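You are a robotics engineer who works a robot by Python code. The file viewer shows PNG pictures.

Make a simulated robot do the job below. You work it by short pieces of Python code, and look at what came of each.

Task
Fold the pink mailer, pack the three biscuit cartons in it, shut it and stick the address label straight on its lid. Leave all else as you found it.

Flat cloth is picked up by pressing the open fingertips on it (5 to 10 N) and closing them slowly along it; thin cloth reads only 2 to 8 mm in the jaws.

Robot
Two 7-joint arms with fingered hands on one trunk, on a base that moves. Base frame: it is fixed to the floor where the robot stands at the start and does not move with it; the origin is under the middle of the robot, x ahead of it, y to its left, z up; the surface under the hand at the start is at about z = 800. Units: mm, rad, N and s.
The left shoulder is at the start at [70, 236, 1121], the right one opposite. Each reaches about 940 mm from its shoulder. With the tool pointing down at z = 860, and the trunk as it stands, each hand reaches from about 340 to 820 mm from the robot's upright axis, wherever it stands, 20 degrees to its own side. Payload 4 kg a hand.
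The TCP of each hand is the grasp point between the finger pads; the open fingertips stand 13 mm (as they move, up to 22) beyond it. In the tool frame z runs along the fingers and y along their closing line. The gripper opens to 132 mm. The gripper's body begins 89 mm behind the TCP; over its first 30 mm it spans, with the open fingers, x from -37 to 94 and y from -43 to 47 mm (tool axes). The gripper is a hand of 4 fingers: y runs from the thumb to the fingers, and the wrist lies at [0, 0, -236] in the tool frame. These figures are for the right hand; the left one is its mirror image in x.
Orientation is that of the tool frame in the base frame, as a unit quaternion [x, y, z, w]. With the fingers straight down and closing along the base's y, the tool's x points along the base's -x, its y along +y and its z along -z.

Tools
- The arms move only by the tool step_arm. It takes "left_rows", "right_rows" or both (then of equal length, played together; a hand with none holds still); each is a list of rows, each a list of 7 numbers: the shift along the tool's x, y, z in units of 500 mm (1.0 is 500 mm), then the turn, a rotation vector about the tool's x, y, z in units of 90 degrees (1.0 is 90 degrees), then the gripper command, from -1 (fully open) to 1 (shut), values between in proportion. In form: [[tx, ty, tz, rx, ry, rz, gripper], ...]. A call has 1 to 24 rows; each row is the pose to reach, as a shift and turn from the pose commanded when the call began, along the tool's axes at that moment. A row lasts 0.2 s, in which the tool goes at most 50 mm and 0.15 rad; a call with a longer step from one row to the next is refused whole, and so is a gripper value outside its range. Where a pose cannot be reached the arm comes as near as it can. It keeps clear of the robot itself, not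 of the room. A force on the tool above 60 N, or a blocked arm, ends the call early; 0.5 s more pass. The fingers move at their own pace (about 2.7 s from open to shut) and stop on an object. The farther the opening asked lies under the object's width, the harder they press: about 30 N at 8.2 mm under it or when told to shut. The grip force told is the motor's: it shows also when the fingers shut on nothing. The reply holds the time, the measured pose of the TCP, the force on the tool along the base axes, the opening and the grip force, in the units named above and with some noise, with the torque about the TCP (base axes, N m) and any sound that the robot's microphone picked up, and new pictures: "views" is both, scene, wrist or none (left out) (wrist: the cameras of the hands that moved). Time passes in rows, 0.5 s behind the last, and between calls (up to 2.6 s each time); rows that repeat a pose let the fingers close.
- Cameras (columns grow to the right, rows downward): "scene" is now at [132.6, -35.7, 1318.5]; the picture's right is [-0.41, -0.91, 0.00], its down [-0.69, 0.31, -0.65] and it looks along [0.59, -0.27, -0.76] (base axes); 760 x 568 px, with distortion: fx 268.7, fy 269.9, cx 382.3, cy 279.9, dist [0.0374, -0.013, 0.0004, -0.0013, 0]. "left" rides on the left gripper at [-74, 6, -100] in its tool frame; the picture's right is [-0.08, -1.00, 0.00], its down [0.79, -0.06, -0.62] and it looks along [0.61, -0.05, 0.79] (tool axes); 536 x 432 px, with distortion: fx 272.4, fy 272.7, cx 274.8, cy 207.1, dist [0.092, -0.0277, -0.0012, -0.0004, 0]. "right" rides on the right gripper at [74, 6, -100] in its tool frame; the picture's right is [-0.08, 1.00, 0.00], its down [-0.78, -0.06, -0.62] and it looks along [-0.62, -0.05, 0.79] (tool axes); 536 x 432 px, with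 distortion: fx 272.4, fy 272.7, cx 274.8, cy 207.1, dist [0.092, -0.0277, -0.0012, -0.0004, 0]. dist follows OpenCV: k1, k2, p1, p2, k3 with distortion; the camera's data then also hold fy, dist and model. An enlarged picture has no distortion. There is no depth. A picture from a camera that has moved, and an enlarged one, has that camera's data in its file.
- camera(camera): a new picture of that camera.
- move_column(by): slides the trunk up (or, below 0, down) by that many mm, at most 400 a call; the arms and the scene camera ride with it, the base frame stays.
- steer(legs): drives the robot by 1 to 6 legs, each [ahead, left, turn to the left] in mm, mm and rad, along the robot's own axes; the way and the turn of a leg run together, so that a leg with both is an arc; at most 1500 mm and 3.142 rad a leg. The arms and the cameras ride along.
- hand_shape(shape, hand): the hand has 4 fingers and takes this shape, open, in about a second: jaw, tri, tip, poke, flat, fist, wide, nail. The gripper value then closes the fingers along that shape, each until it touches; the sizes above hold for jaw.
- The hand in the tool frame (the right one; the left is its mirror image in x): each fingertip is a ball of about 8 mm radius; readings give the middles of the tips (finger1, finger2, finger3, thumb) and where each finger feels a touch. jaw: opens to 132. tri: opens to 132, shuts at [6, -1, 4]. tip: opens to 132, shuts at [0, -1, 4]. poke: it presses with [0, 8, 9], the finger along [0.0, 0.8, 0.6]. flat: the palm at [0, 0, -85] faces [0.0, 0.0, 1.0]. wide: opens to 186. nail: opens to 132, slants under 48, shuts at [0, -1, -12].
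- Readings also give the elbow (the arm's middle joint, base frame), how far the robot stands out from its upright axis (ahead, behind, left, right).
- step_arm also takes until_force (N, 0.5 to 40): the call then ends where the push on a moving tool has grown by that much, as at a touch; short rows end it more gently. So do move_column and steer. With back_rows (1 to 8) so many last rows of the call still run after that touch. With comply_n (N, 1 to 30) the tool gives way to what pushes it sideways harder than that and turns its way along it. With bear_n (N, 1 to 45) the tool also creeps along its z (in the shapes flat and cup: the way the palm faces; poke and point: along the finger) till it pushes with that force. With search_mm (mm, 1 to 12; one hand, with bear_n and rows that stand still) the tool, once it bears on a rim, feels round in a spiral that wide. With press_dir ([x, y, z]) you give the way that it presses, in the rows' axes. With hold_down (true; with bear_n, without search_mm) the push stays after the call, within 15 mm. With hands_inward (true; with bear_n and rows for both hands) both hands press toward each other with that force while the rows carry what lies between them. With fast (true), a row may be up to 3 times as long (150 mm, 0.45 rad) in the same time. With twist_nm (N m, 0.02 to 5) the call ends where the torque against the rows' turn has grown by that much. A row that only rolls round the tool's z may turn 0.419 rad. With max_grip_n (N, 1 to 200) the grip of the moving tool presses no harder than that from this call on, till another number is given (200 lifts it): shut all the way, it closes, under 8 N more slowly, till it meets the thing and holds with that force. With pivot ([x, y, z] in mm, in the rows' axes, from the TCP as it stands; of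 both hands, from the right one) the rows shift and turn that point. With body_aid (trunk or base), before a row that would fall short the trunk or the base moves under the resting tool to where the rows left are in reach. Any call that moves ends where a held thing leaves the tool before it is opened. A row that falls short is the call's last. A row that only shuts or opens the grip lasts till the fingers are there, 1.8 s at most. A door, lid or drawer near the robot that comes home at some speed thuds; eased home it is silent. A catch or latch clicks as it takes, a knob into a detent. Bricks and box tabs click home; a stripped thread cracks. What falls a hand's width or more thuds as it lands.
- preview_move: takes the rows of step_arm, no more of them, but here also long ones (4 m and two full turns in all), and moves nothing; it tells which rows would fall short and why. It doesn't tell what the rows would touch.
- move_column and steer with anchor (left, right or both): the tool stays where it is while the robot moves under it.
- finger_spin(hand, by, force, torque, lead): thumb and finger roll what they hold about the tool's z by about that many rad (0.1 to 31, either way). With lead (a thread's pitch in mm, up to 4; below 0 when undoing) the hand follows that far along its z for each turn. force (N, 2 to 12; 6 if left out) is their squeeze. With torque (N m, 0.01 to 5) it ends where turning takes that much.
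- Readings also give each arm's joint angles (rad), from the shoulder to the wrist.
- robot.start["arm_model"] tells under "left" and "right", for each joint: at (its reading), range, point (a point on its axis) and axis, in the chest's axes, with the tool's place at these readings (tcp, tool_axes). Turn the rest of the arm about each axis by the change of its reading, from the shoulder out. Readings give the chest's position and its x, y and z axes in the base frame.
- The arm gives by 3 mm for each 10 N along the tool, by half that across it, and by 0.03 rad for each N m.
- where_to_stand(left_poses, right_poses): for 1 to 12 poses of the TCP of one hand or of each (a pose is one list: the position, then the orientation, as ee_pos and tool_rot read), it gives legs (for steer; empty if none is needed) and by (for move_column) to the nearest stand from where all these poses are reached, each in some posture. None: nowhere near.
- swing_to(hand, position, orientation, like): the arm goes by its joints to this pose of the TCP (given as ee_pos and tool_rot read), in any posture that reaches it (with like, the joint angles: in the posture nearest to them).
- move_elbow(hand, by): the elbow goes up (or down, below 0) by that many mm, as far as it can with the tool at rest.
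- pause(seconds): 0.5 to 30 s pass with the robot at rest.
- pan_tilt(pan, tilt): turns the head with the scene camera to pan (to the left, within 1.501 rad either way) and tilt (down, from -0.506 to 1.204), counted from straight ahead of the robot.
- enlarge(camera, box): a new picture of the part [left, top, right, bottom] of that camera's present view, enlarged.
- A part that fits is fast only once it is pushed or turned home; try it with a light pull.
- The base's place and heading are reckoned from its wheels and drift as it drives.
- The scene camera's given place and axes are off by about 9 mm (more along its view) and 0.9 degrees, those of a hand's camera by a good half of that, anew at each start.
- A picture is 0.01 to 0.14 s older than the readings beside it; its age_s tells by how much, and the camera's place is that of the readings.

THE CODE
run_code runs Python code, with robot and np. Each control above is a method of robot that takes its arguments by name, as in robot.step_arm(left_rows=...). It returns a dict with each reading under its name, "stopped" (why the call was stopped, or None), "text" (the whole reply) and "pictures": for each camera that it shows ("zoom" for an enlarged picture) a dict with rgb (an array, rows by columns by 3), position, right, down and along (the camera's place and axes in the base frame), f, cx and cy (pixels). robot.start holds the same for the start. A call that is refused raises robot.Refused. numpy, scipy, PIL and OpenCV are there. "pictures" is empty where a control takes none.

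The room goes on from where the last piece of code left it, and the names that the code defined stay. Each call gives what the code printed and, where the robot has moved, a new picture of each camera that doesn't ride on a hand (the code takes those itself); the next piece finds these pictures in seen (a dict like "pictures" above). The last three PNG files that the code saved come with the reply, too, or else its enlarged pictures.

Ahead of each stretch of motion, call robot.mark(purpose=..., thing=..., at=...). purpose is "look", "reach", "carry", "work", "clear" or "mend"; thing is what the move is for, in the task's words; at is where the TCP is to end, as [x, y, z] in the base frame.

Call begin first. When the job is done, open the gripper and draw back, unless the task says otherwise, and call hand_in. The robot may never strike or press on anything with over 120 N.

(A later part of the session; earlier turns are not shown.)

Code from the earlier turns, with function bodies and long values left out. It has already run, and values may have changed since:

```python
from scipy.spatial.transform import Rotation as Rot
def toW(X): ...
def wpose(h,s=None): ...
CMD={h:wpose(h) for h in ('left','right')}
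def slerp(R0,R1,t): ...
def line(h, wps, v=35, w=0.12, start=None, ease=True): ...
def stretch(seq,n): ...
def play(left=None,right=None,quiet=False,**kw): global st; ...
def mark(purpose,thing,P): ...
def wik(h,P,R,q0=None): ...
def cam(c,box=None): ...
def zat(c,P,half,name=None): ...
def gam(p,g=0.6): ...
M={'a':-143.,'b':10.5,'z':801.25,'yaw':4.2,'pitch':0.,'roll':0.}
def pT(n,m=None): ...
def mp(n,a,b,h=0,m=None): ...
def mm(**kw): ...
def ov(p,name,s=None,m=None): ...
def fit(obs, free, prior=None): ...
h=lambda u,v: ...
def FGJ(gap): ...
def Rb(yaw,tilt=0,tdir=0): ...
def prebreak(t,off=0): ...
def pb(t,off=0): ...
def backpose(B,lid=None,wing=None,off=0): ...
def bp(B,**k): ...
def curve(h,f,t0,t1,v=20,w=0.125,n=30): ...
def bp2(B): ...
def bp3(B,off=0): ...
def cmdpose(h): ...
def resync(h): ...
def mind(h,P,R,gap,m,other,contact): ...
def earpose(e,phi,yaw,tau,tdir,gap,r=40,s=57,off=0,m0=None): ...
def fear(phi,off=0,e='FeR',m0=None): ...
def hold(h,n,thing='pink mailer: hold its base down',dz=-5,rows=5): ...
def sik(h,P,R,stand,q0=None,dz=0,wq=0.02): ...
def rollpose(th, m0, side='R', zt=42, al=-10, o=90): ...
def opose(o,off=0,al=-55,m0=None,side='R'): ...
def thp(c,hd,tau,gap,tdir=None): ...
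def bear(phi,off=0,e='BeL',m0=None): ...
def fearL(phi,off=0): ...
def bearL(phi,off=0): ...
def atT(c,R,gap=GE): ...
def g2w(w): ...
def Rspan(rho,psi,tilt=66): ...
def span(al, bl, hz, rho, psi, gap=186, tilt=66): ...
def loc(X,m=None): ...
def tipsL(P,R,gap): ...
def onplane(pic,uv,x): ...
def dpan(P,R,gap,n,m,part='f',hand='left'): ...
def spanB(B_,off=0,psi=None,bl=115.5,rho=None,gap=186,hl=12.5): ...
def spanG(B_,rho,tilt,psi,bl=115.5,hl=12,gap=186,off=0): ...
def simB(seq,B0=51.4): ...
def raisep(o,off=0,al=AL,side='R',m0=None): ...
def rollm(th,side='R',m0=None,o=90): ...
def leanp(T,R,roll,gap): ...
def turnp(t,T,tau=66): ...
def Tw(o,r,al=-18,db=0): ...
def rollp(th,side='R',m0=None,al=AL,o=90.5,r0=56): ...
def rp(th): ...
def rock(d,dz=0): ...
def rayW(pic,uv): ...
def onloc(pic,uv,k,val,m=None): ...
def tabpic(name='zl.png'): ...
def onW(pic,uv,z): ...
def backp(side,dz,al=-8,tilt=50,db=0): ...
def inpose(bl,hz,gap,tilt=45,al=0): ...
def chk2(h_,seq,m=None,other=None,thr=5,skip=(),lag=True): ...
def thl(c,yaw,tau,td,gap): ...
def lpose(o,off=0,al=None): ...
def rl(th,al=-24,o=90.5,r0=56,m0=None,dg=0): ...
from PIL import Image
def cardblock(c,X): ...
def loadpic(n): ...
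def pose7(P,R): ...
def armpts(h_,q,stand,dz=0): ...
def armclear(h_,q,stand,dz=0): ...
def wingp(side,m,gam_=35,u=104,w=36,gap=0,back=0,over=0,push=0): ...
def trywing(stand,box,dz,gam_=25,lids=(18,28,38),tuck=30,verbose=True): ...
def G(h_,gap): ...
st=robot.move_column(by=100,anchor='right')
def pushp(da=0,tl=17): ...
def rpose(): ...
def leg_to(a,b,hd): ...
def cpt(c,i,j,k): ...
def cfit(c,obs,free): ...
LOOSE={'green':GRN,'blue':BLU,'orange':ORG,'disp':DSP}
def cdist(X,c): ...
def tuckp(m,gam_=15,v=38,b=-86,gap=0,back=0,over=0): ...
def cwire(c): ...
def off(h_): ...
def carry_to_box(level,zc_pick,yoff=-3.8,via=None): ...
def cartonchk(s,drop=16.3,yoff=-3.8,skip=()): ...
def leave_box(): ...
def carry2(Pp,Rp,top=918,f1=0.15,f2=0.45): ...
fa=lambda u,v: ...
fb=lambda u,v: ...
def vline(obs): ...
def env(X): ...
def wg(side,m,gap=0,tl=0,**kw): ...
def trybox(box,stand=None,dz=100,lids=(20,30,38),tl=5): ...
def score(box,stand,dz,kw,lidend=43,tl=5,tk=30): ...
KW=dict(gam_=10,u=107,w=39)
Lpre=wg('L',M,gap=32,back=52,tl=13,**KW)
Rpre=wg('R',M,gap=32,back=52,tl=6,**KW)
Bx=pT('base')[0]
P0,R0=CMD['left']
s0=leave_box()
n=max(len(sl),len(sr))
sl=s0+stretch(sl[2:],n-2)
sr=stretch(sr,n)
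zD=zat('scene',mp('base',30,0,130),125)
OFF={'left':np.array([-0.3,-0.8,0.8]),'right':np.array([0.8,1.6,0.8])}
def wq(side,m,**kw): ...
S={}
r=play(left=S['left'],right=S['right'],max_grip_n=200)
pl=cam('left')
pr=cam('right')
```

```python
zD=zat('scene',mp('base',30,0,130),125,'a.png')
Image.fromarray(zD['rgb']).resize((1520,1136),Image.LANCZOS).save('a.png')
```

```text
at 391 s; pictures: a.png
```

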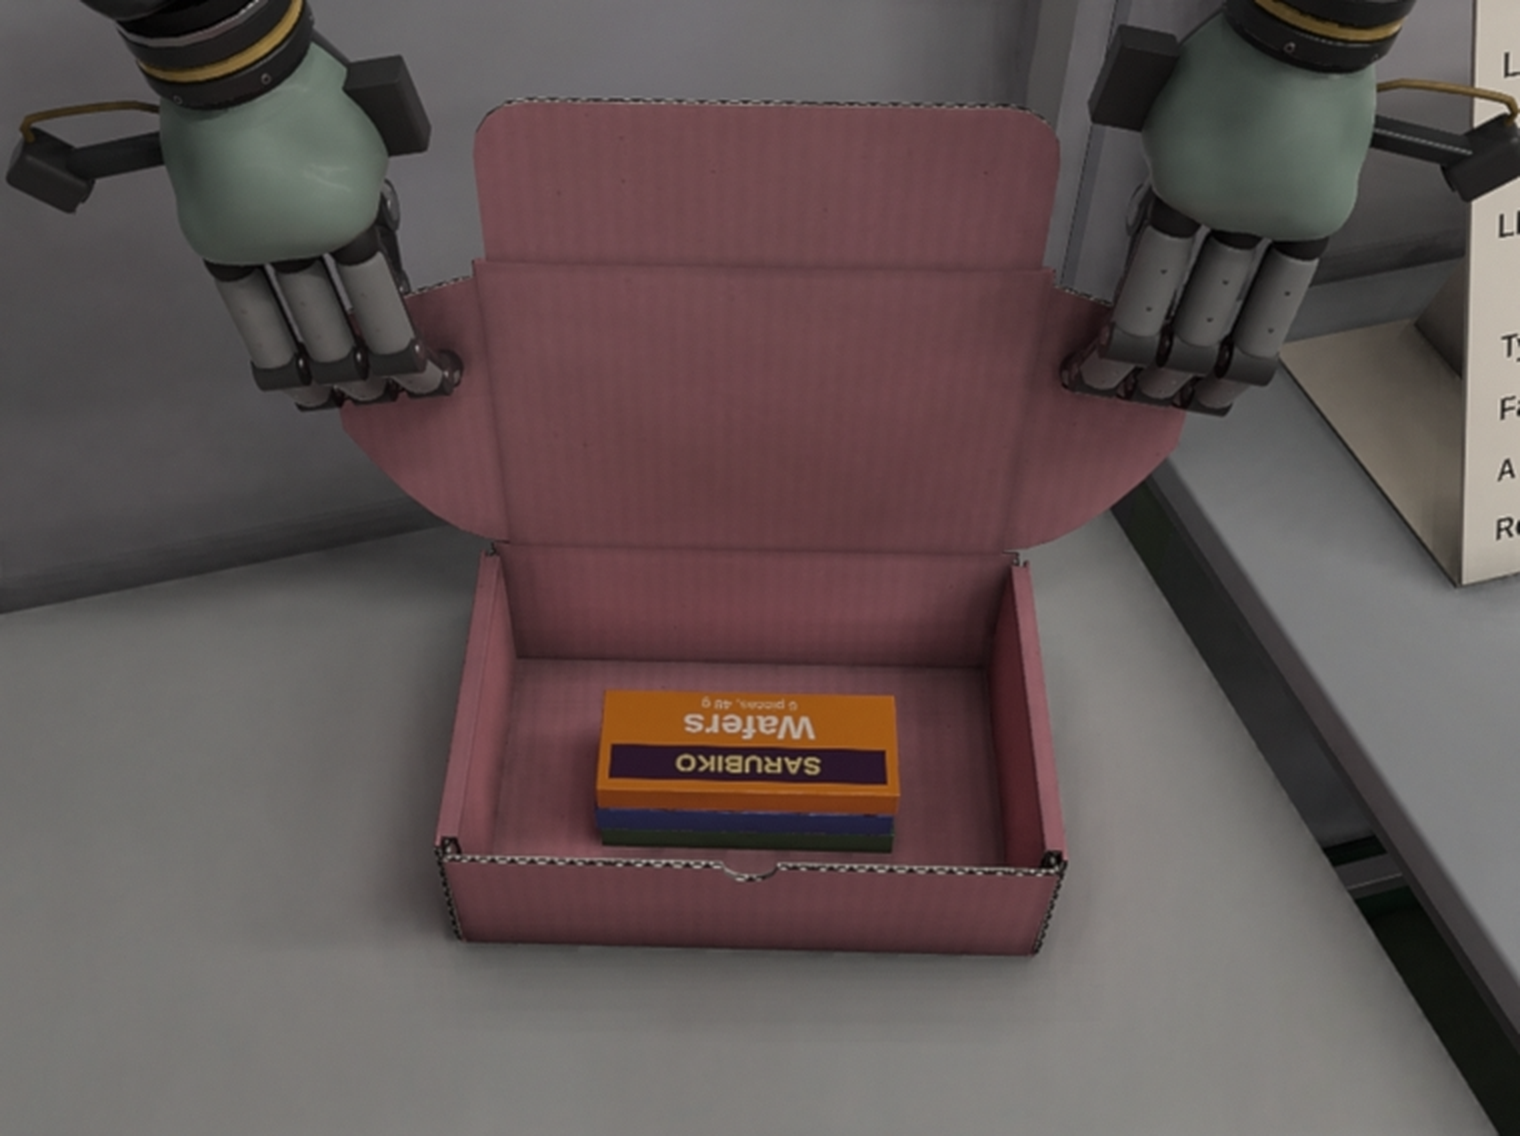

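```python
obs=[(zD,h(474,260),'lid',309.5,112.5),(zD,h(1053,268),'lid',309.5,-112.5),(zD,h(508,543),'lid',154,112.5),(zD,h(1004,551),'lid',154,-112.5),(zD,h(441,857),'F',-154.5,121.5),(zD,h(1066,872),'F',-154.5,-121.5),
     (zD,h(463,938),'F',-78.5,121.5),(zD,h(1034,953),'F',-78.5,-121.5),(zD,h(510,103),'tuck',379,90),(zD,h(1018,109),'tuck',379,-90),(zD,h(517,657),'base',78.5,114),(zD,h(983,667),'base',78.5,-114)]
def touchW(h_):
    P,R=wpose(h_); return np.array([P+R@np.array(t,float) for t in st[h_+'_touch'] if t is not None and not isinstance(t,str)])
def inpan(X,n,m=None):
    R_,t_=pT(n,m); return (np.atleast_2d(X)-t_)@R_
TL,TR=touchW('left'),touchW('right')
fit(obs,['a','b','yaw','B','lid','F'],prior=lambda m:[inpan(TL[1],'wL',m)[0,2]-1.25,inpan(TR[1],'wR',m)[0,2]-1.25])
print((inpan(TL,'wL')-[154,112.5,0]).round(1)); print((inpan(TR,'wR')-[154,-112.5,0]).round(1))
# each hand's pose in its wing's frame, as commanded now
def relpose(h_,n,m=None):
    R_,t_=pT(n,m); P,R=CMD[h_]; return R_.T@(P-t_),R_.T@R
REL={'L':relpose('left','wL'),'R':relpose('right','wR')}
for side in 'LR':
    A=wg(side,M,**KW); R_=pT('w'+side)[0]
    print(side,np.degrees(Rot.from_matrix(REL[side][1]@(R_.T@A[1]).T).as_rotvec()).round(1))
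```

```text
{'a': 281.4, 'b': -19.2, 'yaw': -16.6, 'B': 82.2, 'lid': 7.6, 'F': 83.6}
res mm [-1.3  1.3 -0.4  0.6  1.3 -0.1 -1.5 -0.4 -0.1  0.5 -1.7 -0.4  1.6 -0.1 -0.9 -1.2  0.1 -0.6 -0.1 -1.3  1.9  1.5  1.5  0.5]
[[ 99.9  59.8   1.7]
 [104.   37.1   1.7]
 [107.9  14.    2.3]
 [108.8  38.1  -1.3]]
[[102.7 -63.    0.8]
 [106.6 -40.2   0.4]
 [111.2 -18.    2. ]
 [110.8 -41.   -1.7]]
L [ 0.2 -8.2 -0. ]
R [ 0.2 -1.2 -0. ]
at 391 s; pictures: none, as the robot has not moved
```

```python
def wr(side,m,f=1,dz=0):
    n='w'+side; p,r=REL[side]; c=p+4.5*r[:,2]
    ri=pT(n,m)[0].T@wingp(side,m,**KW)[1]; r2=slerp(r,ri,min(1,f)); R_,t_=pT(n,m)
    return t_+R_@(c-4.5*r2[:,2])+[0,0,dz],R_@r2,1.0
oms=[3,8,14,20,26,32,38,44,48,50]
S={hn:[wr(side,mm(wL=o,wR=o),f=max(0,(o-15)/50),dz=-min(1.2,o/10)) for o in oms] for side,hn in (('L','left'),('R','right'))}
chk2('left',S['left'],lambda i:mm(wL=oms[i],wR=oms[i]),None,thr=8,skip=[('wL',k) for k in ('ftip','thtip','f0','th0')])
mark('work','pink mailer: fold the lid wings in',wr('L',mm(wL=92))[0])
r=play(left=S['left'],right=S['right'])
M.update(wL=50,wR=50)
pl=cam('left'); ov(pl,'l.png'); pr=cam('right'); ov(pr,'r.png'); zD=zat('scene',mp('base',30,0,130),125); ov(zD,'s.png',s=1.5)
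```

```text
left 0 0 {'lid:ftip': 7.0}
  left 1 0 {'lid:ftip': 7.0}
  left 2 0 {'lid:ftip': 7.0}
  left 3 0 {'lid:ftip': 7.0}
  left 4 0 {'lid:ftip': 7.0}
  left 5 0 {'lid:ftip': 7.0}
  left 6 0 {'lid:ftip': 6.9}
  left 7 0 {'lid:ftip': 6.9}
  left 8 0 {'lid:ftip': 6.9}
  left 9 0 {'lid:ftip': 6.9}
  >> left_touch: [[-22.8, 0.2, 3.9], [0.1, 0.8, 4.1], [22.7, 1.4, 5.4], [0.6, -1.3, 2.7]] | right_touch: [[23.3, 1.7, 3.6], [0.2, 2.1, 3.2], [-23.0, 2.4, 4.1], [0.1, -1.3, 0.7]] | left joints allow a turn about the tool's z of: [3.491, -2.793] | right joints allow a turn about the tool's z of: [2.793, -3.491]
left P [376.9  95.3 984.4] err [-1.5  0.1 -2. ] rerr 0.4 F [1.3 3.1 0. ] gap 3.6 gf 29.3 q [1.96, 0.368, -2.028, 1.375, -1.168, 0.333, 0.314]
    tips [[360.5, 110.3, 976.4], [371.7, 91.8, 980.6], [384.3, 71.7, 983.0], [384.3, 100.9, 983.5]]
right P [ 297.2 -169.6  988.2] err [-2.1 -1.5 -0.2] rerr 0.2 F [-0.3 -2.7  2. ] gap 6.9 gf 29.5 q [1.932, 0.449, -1.958, 1.391, -1.232, 0.305, 0.279]
    tips [[273.9, -172.0, 980.2], [294.2, -162.1, 984.6], [315.7, -153.6, 988.4], [299.8, -176.0, 986.9]]
at 393 s; pictures: scene, l.png, r.png, s.png
```

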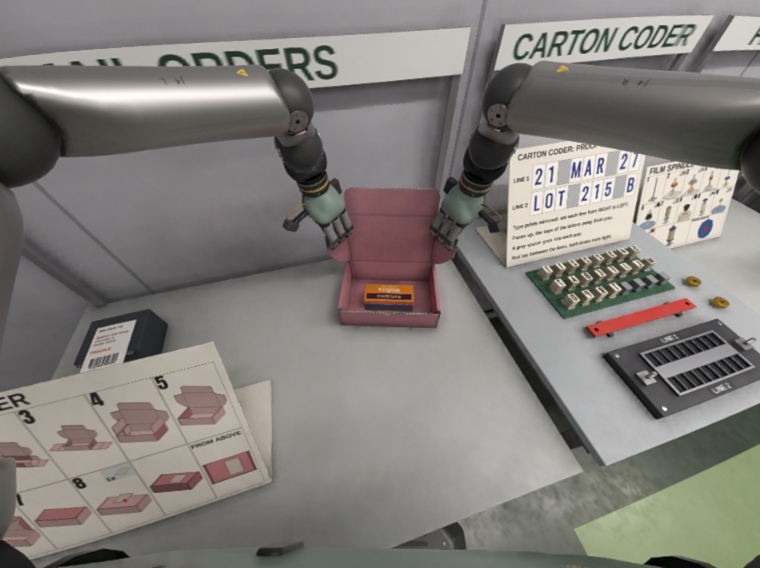

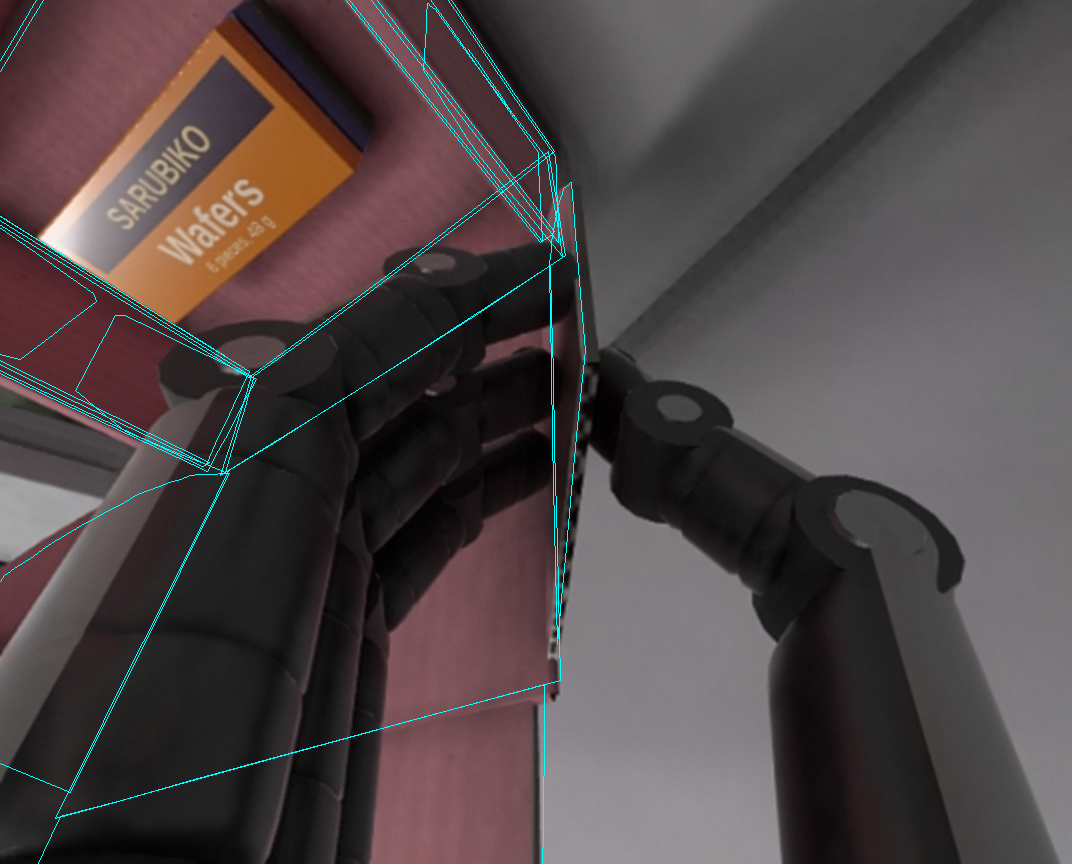

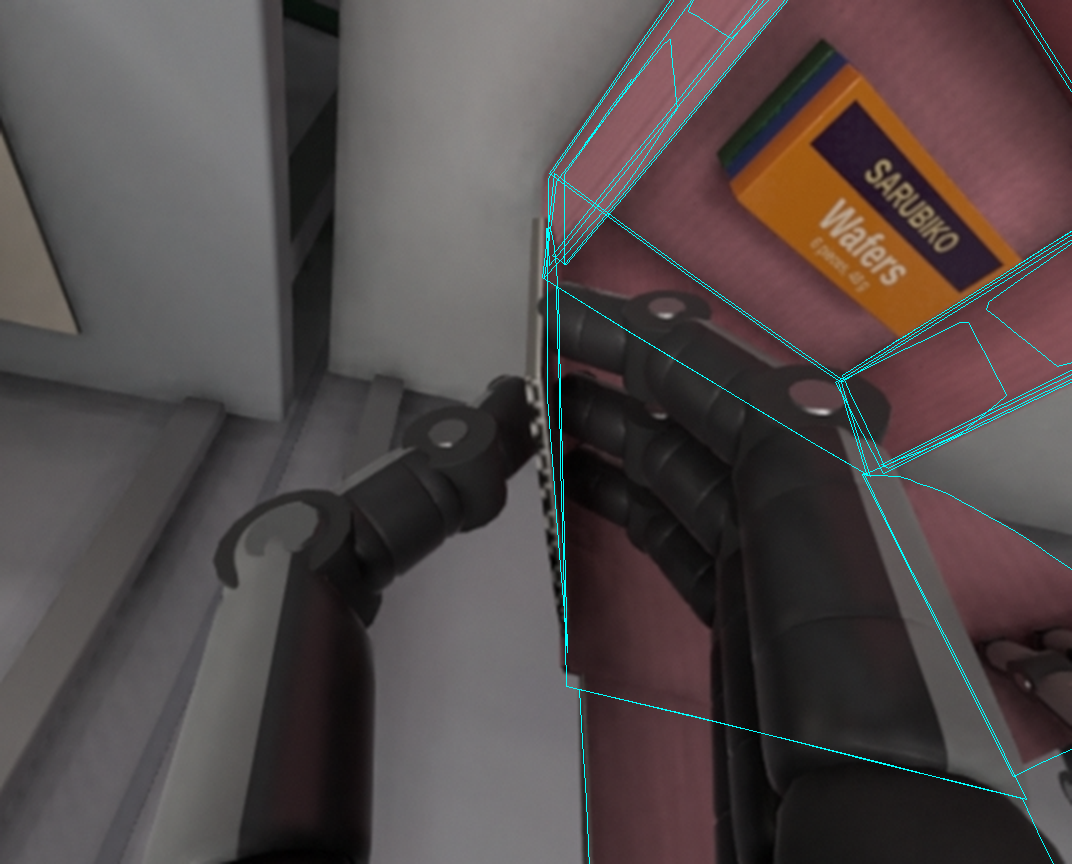

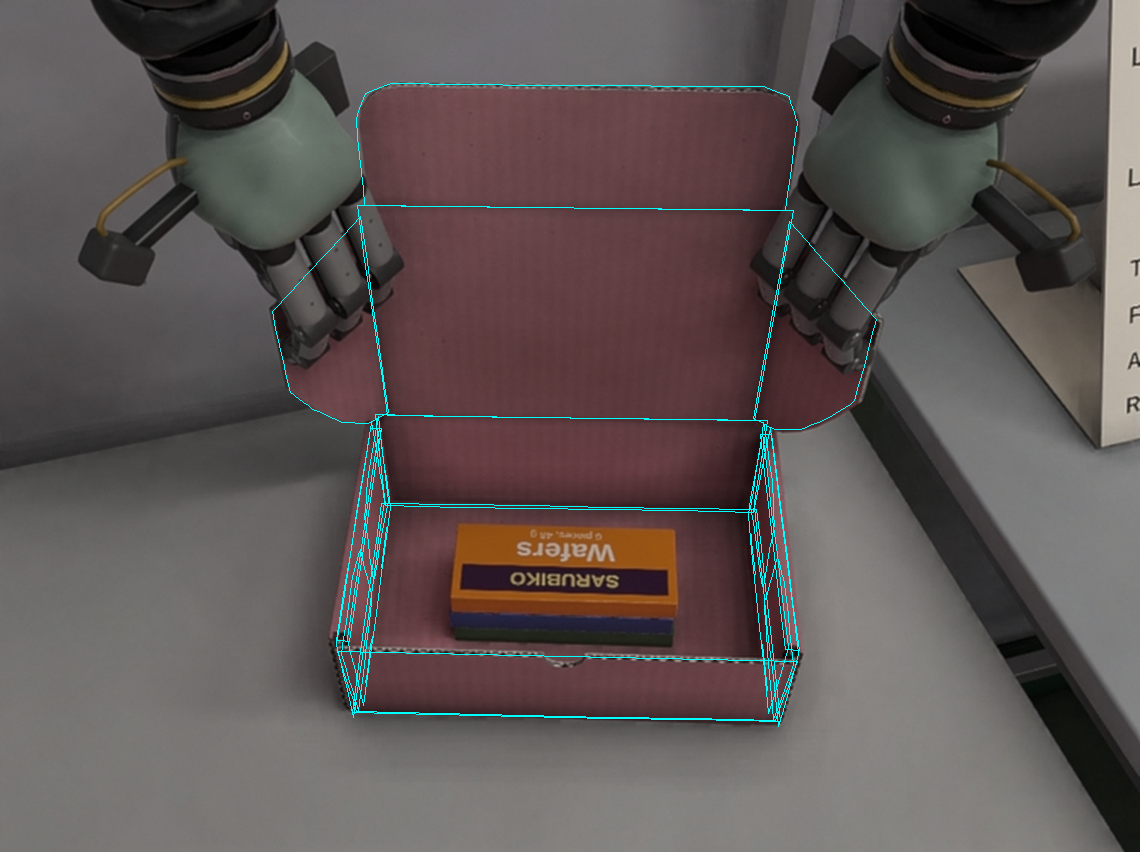

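```python
l0=M['lid']
steps=[(54,0),(60,0),(67,0),(74,0.5),(80,1.5),(86,3),(91,5.5),(94,8.5),(96,11.5),(96,13.5),(96,14)]
ms=[mm(wL=o,wR=o,lid=l0+d) for o,d in steps]
S={hn:[wr(side,m,f=max(0,(m['wL']-15)/50),dz=-1.5) for m in ms] for side,hn in (('L','left'),('R','right'))}
chk2('left',S['left'],lambda i:ms[i],None,thr=4,skip=[('wL',k) for k in ('ftip','thtip','f0','th0')])
r=play(left=S['left'],right=S['right'])
M.update(ms[-1])
pl=cam('left'); ov(pl,'l.png'); pr=cam('right'); ov(pr,'r.png'); zD=zat('scene',mp('base',30,0,130),125); ov(zD,'s.png',s=1.5)
```

```text
left 7 0 {'lid:f0': 3.2}
  left 8 0 {'lid:f0': 2.3, 'lid:f1': 3.3, 'lid:ftip': 3.9}
  left 9 0 {'lid:f0': 2.4, 'lid:f1': 3.4, 'lid:ftip': 4.0}
  left 10 0 {'lid:f0': 2.4, 'lid:f1': 3.4}
  >> left_touch: [[-23.2, -0.2, 3.8], [-0.5, 0.9, 5.1], [23.9, 0.8, 4.1], [0.0, -2.0, 1.3]] | right_touch: [[23.1, 1.2, 2.7], [0.2, 2.0, 4.7], [-22.8, 2.8, 4.3], [0.0, -1.3, 0.5]] | left joints allow a turn about the tool's z of: [4.712, -1.571] | right joints allow a turn about the tool's z of: [1.571, -4.712]
left P [336.6  79.5 973.1] err [-1.   1.2 -1. ] rerr 0.2 F [ 0.9 -0.3  0.3] gap 3.1 gf 29.7 q [1.944, 0.408, -1.955, 1.752, -1.187, -0.11, 1.421]
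    tips [[316.7, 77.0, 960.6], [336.3, 72.9, 969.8], [358.4, 68.6, 977.7], [339.1, 87.0, 972.0]]
right P [ 270.7 -129.6  976. ] err [-2.4  0.3  0.9] rerr 0.6 F [-1.1 -0.2  4.7] gap 6.8 gf 29.8 q [1.962, 0.456, -1.963, 1.805, -1.203, -0.124, 1.449]
    tips [[255.4, -115.3, 963.0], [274.9, -122.5, 972.9], [294.3, -130.8, 981.8], [268.3, -136.0, 974.5]]
at 396 s; pictures: scene, l.png, r.png, s.png
```

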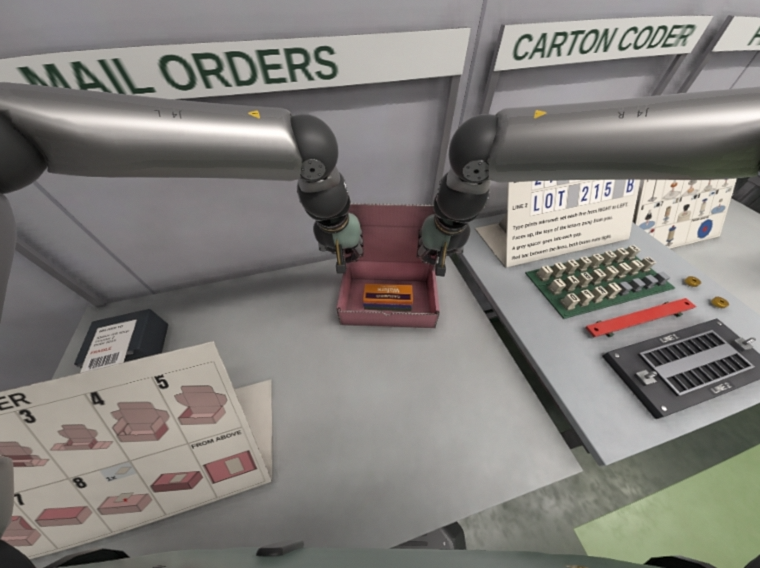

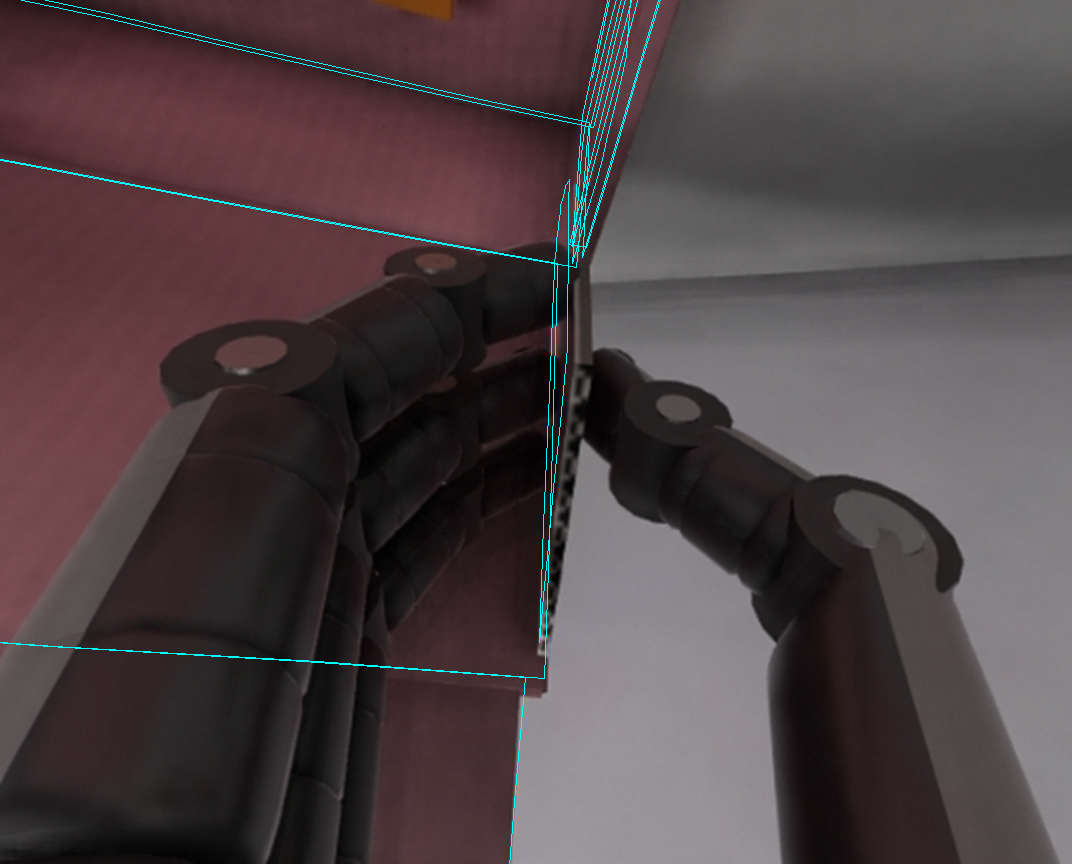

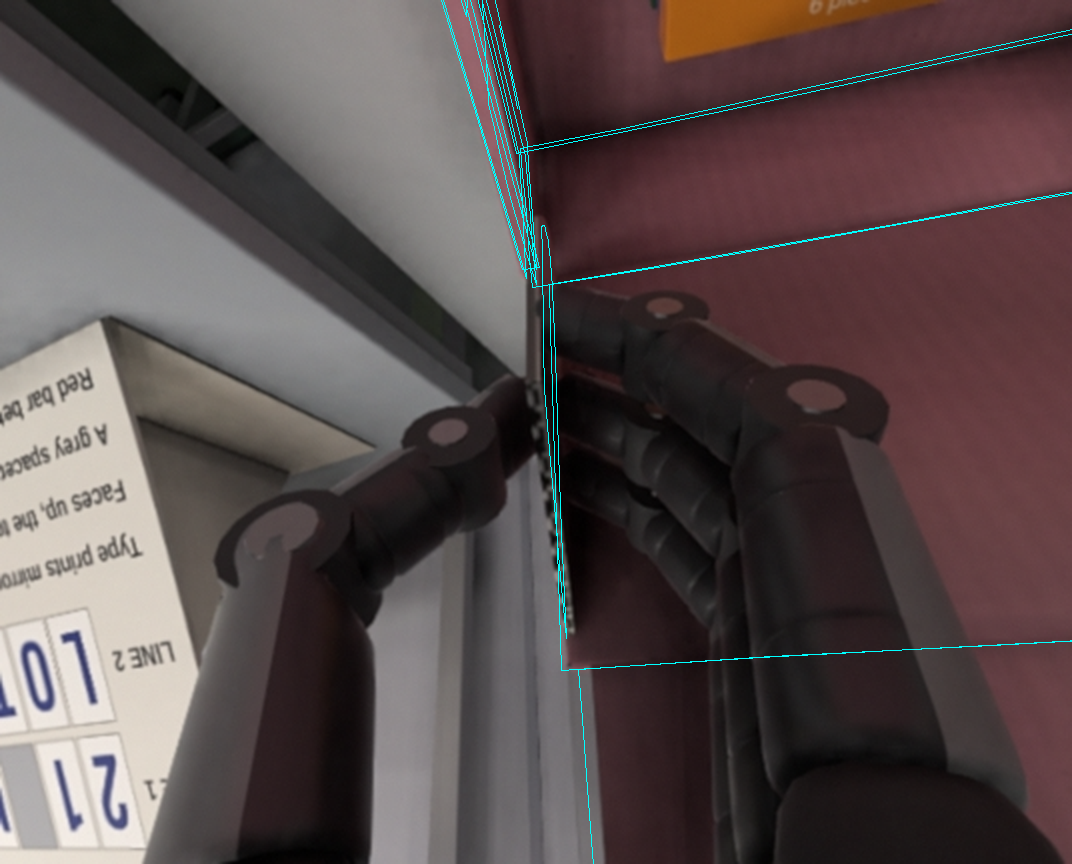

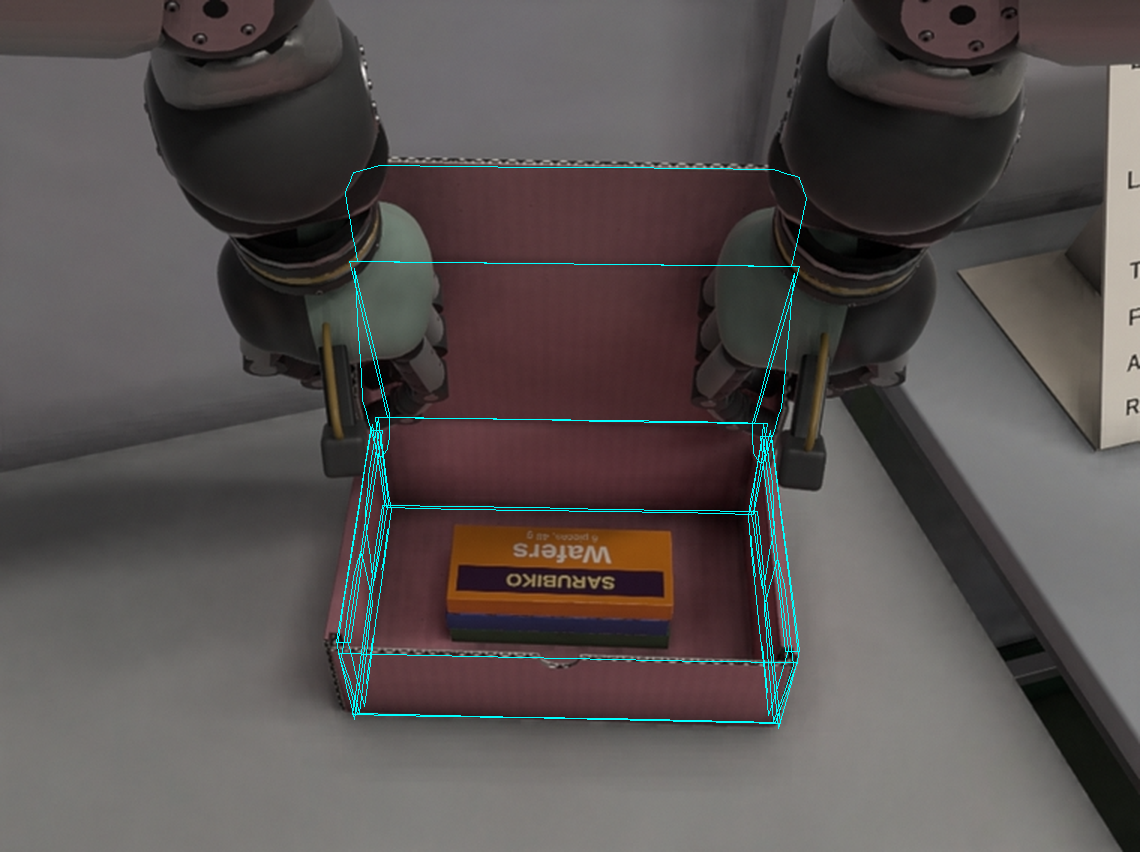

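```python
l0=M['lid']
ms=[mm(wL=96.5,wR=96.5,lid=l0+d) for d in (2,5,8.5,11.5,13.5,14,14)]
S={hn:[wr(side,m,dz=-1.5 if side=='R' else -2.5) for m in ms] for side,hn in (('L','left'),('R','right'))}
mark('work','pink mailer: swing the lid down, wings inside',wr('L',mm(lid=48))[0])
r=play(left=S['left'],right=S['right'])
M.update(ms[-1])
pl=cam('left'); ov(pl,'l.png'); pr=cam('right'); ov(pr,'r.png'); zD=zat('scene',mp('base',30,0,100),100); ov(zD,'s.png',s=1.5)
```

```text
>> left_touch: [[-22.6, 0.9, 4.1], [0.7, 0.8, 2.7], [22.2, 1.3, 4.2], [0.1, -2.1, 2.4]] | right_touch: [[23.5, 0.6, 3.0], [0.3, 2.1, 4.0], [-23.4, 4.0, 4.8], [-0.3, -1.5, 1.2]] | left joints allow a turn about the tool's z of: [4.887, -1.396] | right joints allow a turn about the tool's z of: [1.396, -4.887]
left P [313.3  86.2 954.9] err [-2.9  2.  -0.1] rerr 0.3 F [ 0.1 -0.4  1.6] gap 3.5 gf 29.8 q [1.913, 0.44, -2.007, 2.012, -1.159, -0.501, 1.634]
    tips [[296.8, 82.4, 938.3], [313.8, 80.4, 952.4], [332.3, 75.5, 966.0], [316.0, 93.7, 953.8]]
right P [ 248.1 -123.4  957.8] err [-3.9 -0.   1.4] rerr 1.0 F [-1.   1.9  3.5] gap 6.9 gf 30.1 q [1.943, 0.48, -2.033, 2.058, -1.168, -0.499, 1.662]
    tips [[235.3, -109.5, 941.9], [252.9, -116.4, 955.3], [269.5, -123.4, 969.4], [246.0, -129.9, 956.1]]
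at 397 s; pictures: scene, l.png, r.png, s.png
```

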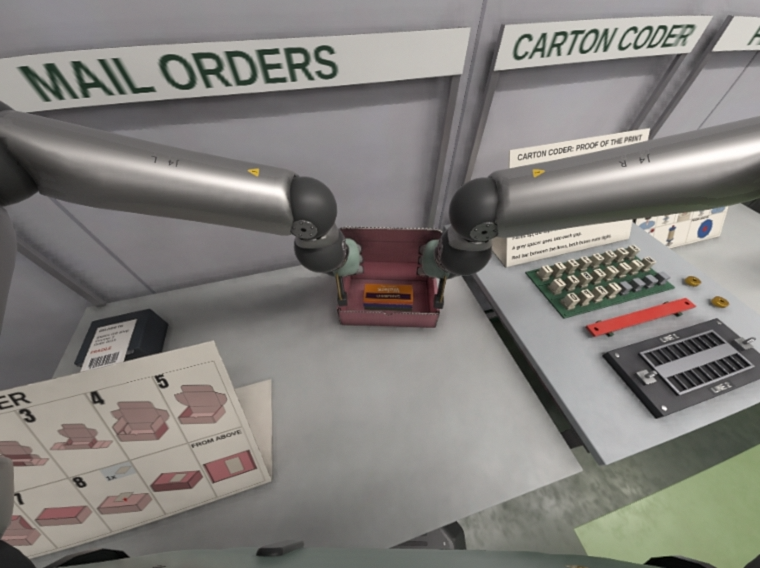

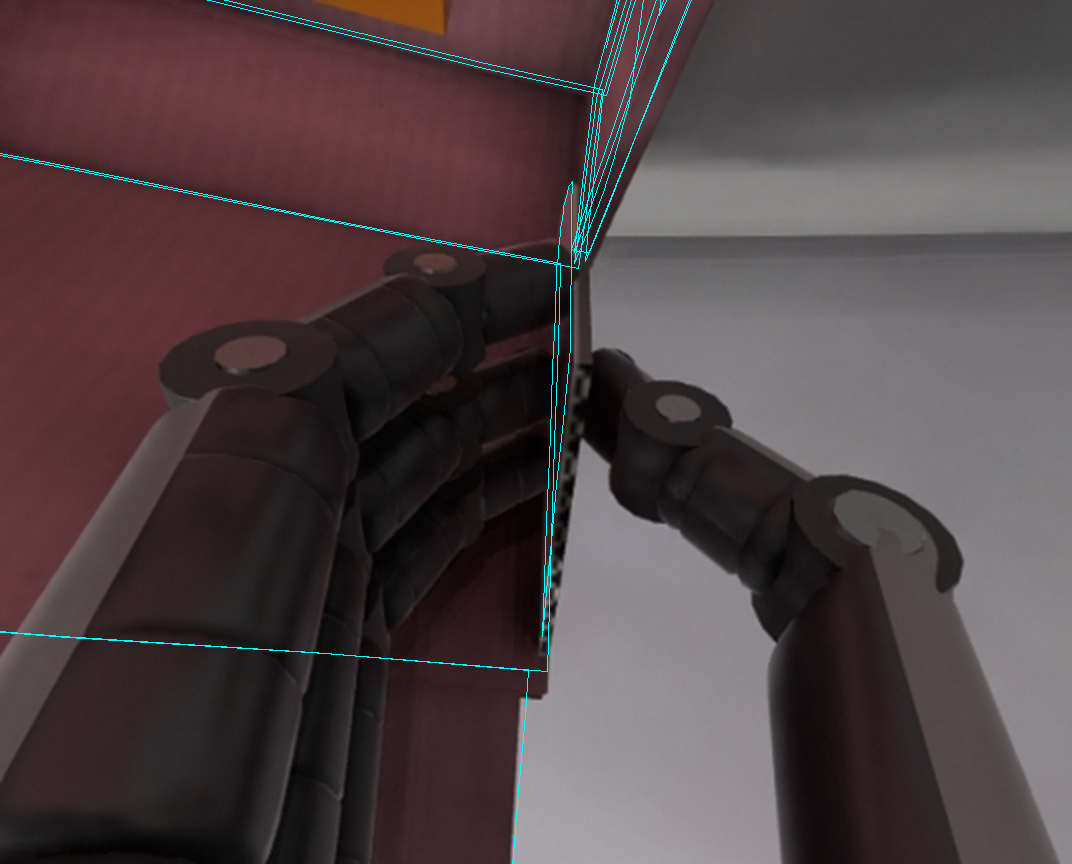

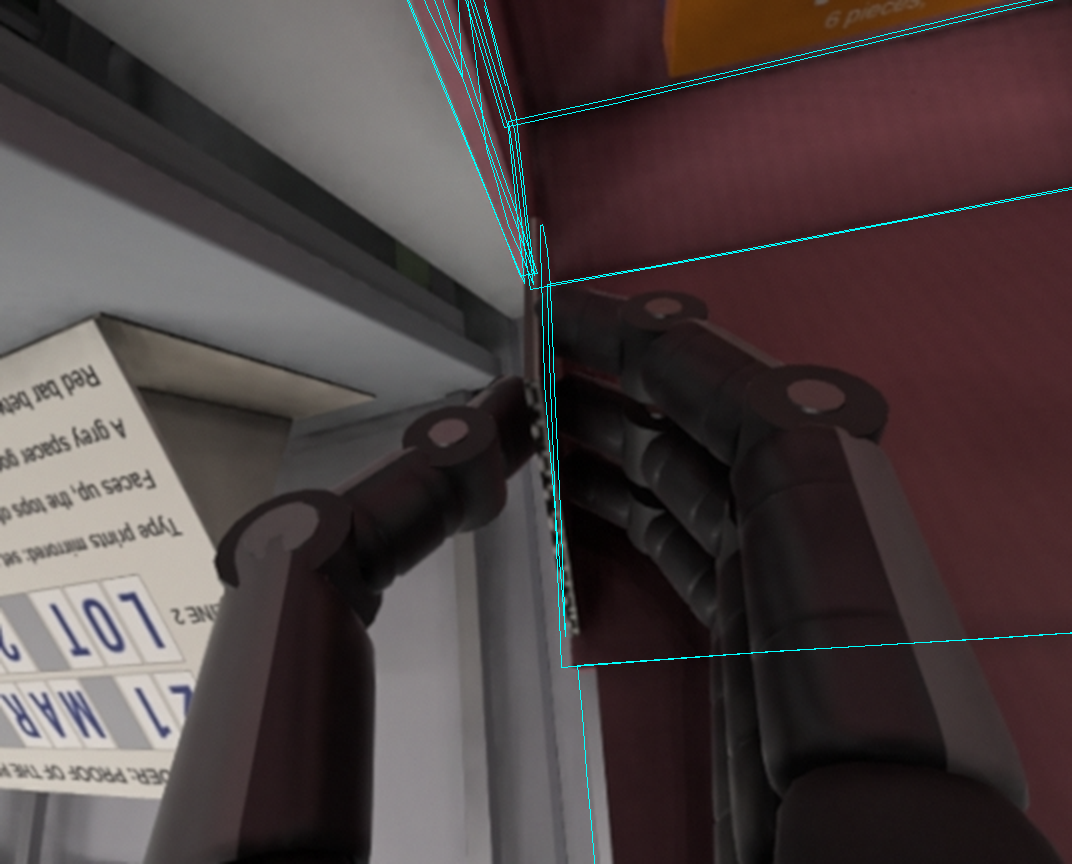

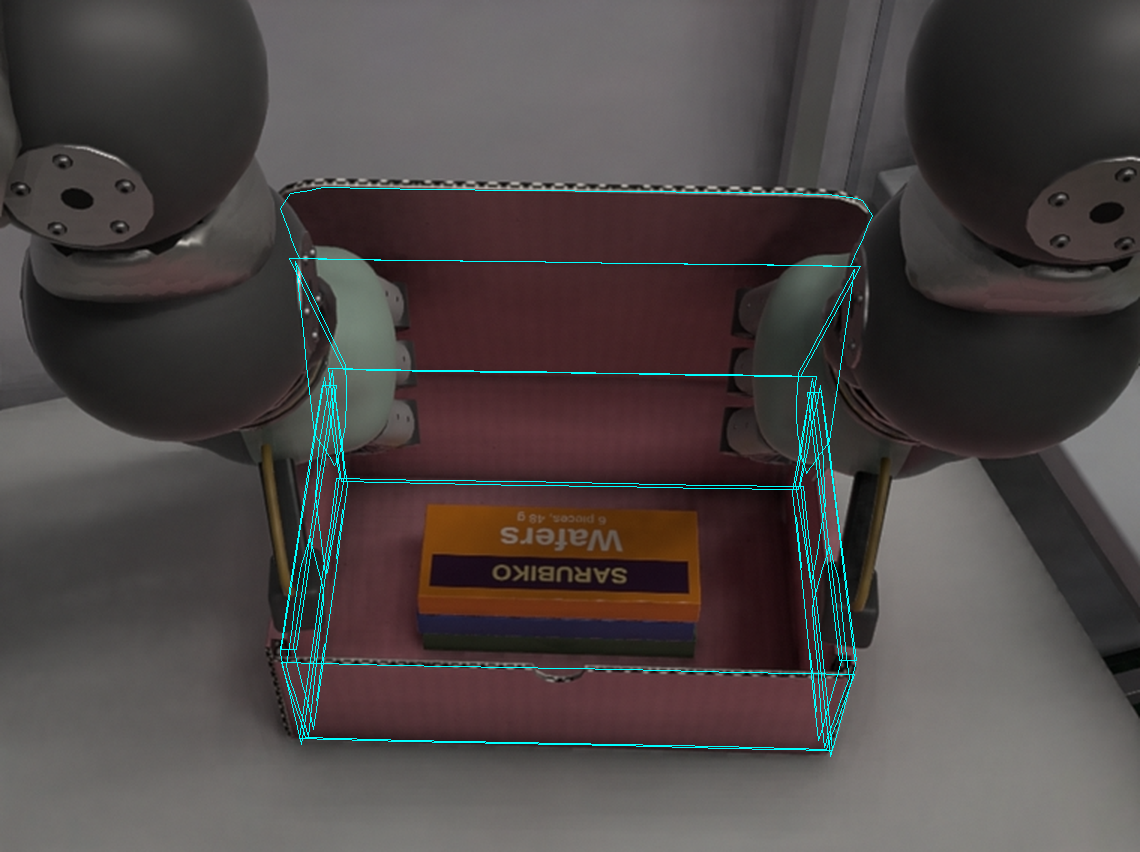

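```python
l0=M['lid']
ms=[mm(wL=o,wR=o,lid=l0+d) for o,d in ((96.5,2),(96.5,5),(96.5,8.5),(96,11.5),(95.5,13.5),(95,14.5),(95,14.5))]
S={hn:[wr(side,m,dz=-1.5 if side=='R' else -2.5) for m in ms] for side,hn in (('L','left'),('R','right'))}
chk2('left',S['left'],lambda i:ms[i],None,thr=12,skip=[(n_,k) for n_ in ('wL','lid','tuck') for k in ('ftip','thtip','f0','f1','f2','th0')])
r=play(left=S['left'],right=S['right'])
M.update(ms[-1])
print(toW(np.array(st['left_elbow'])),armclear('left',np.array(st['left_joint angles']),rpose(),100))
pl=cam('left'); pr=cam('right')
a_=zat('left',mp('wL',200,166),70); b_=zat('right',mp('wR',200,-166),70)
im=Image.new('RGB',(1072,432)); im.paste(Image.fromarray(gam(a_['rgb']) if False else a_['rgb']),(0,0)); im.paste(Image.fromarray(b_['rgb']),(536,0)); im=im.point(lambda v:min(255,int(255*(v/255)**0.65))); im.resize((1608,648),Image.LANCZOS).save('a.png')
zD=zat('scene',mp('base',30,0,100),100); ov(zD,'s.png',s=1.5)
```

```text
>> left_touch: [[-22.8, -0.2, 3.7], [0.1, 1.3, 2.9], [22.6, 1.4, 4.3], [0.0, -1.5, 1.9]] | right_touch: [[23.3, 1.2, 2.8], [0.3, 2.0, 4.2], [-22.3, 4.2, 4.2], [-0.1, -0.2, 0.7]] | left joints allow a turn about the tool's z of: [5.061, -1.222] | right joints allow a turn about the tool's z of: [1.222, -5.061]
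left P [298.6  90.1 930.6] err [-0.6  0.  -0.4] rerr 0.5 F [-0.1 -2.6 -0.1] gap 3.3 gf 30.0 q [1.838, 0.361, -2.135, 2.14, -1.199, -0.929, 1.855]
    tips [[286.5, 85.5, 910.8], [299.5, 84.2, 928.6], [314.1, 79.9, 946.5], [301.7, 97.5, 929.8]]
right P [ 233.2 -119.1  932. ] err [-1.7  0.4  0. ] rerr 0.7 F [0.1 3.9 3.1] gap 6.7 gf 30.1 q [1.848, 0.382, -2.155, 2.178, -1.258, -0.948, 1.929]
    tips [[225.3, -107.2, 912.2], [238.4, -112.3, 930.1], [251.1, -117.4, 948.3], [231.6, -125.8, 930.5]]
[ 180.4  366.3 1298.9] [155.  82. 118.]
at 399 s; pictures: scene, a.png, s.png
```

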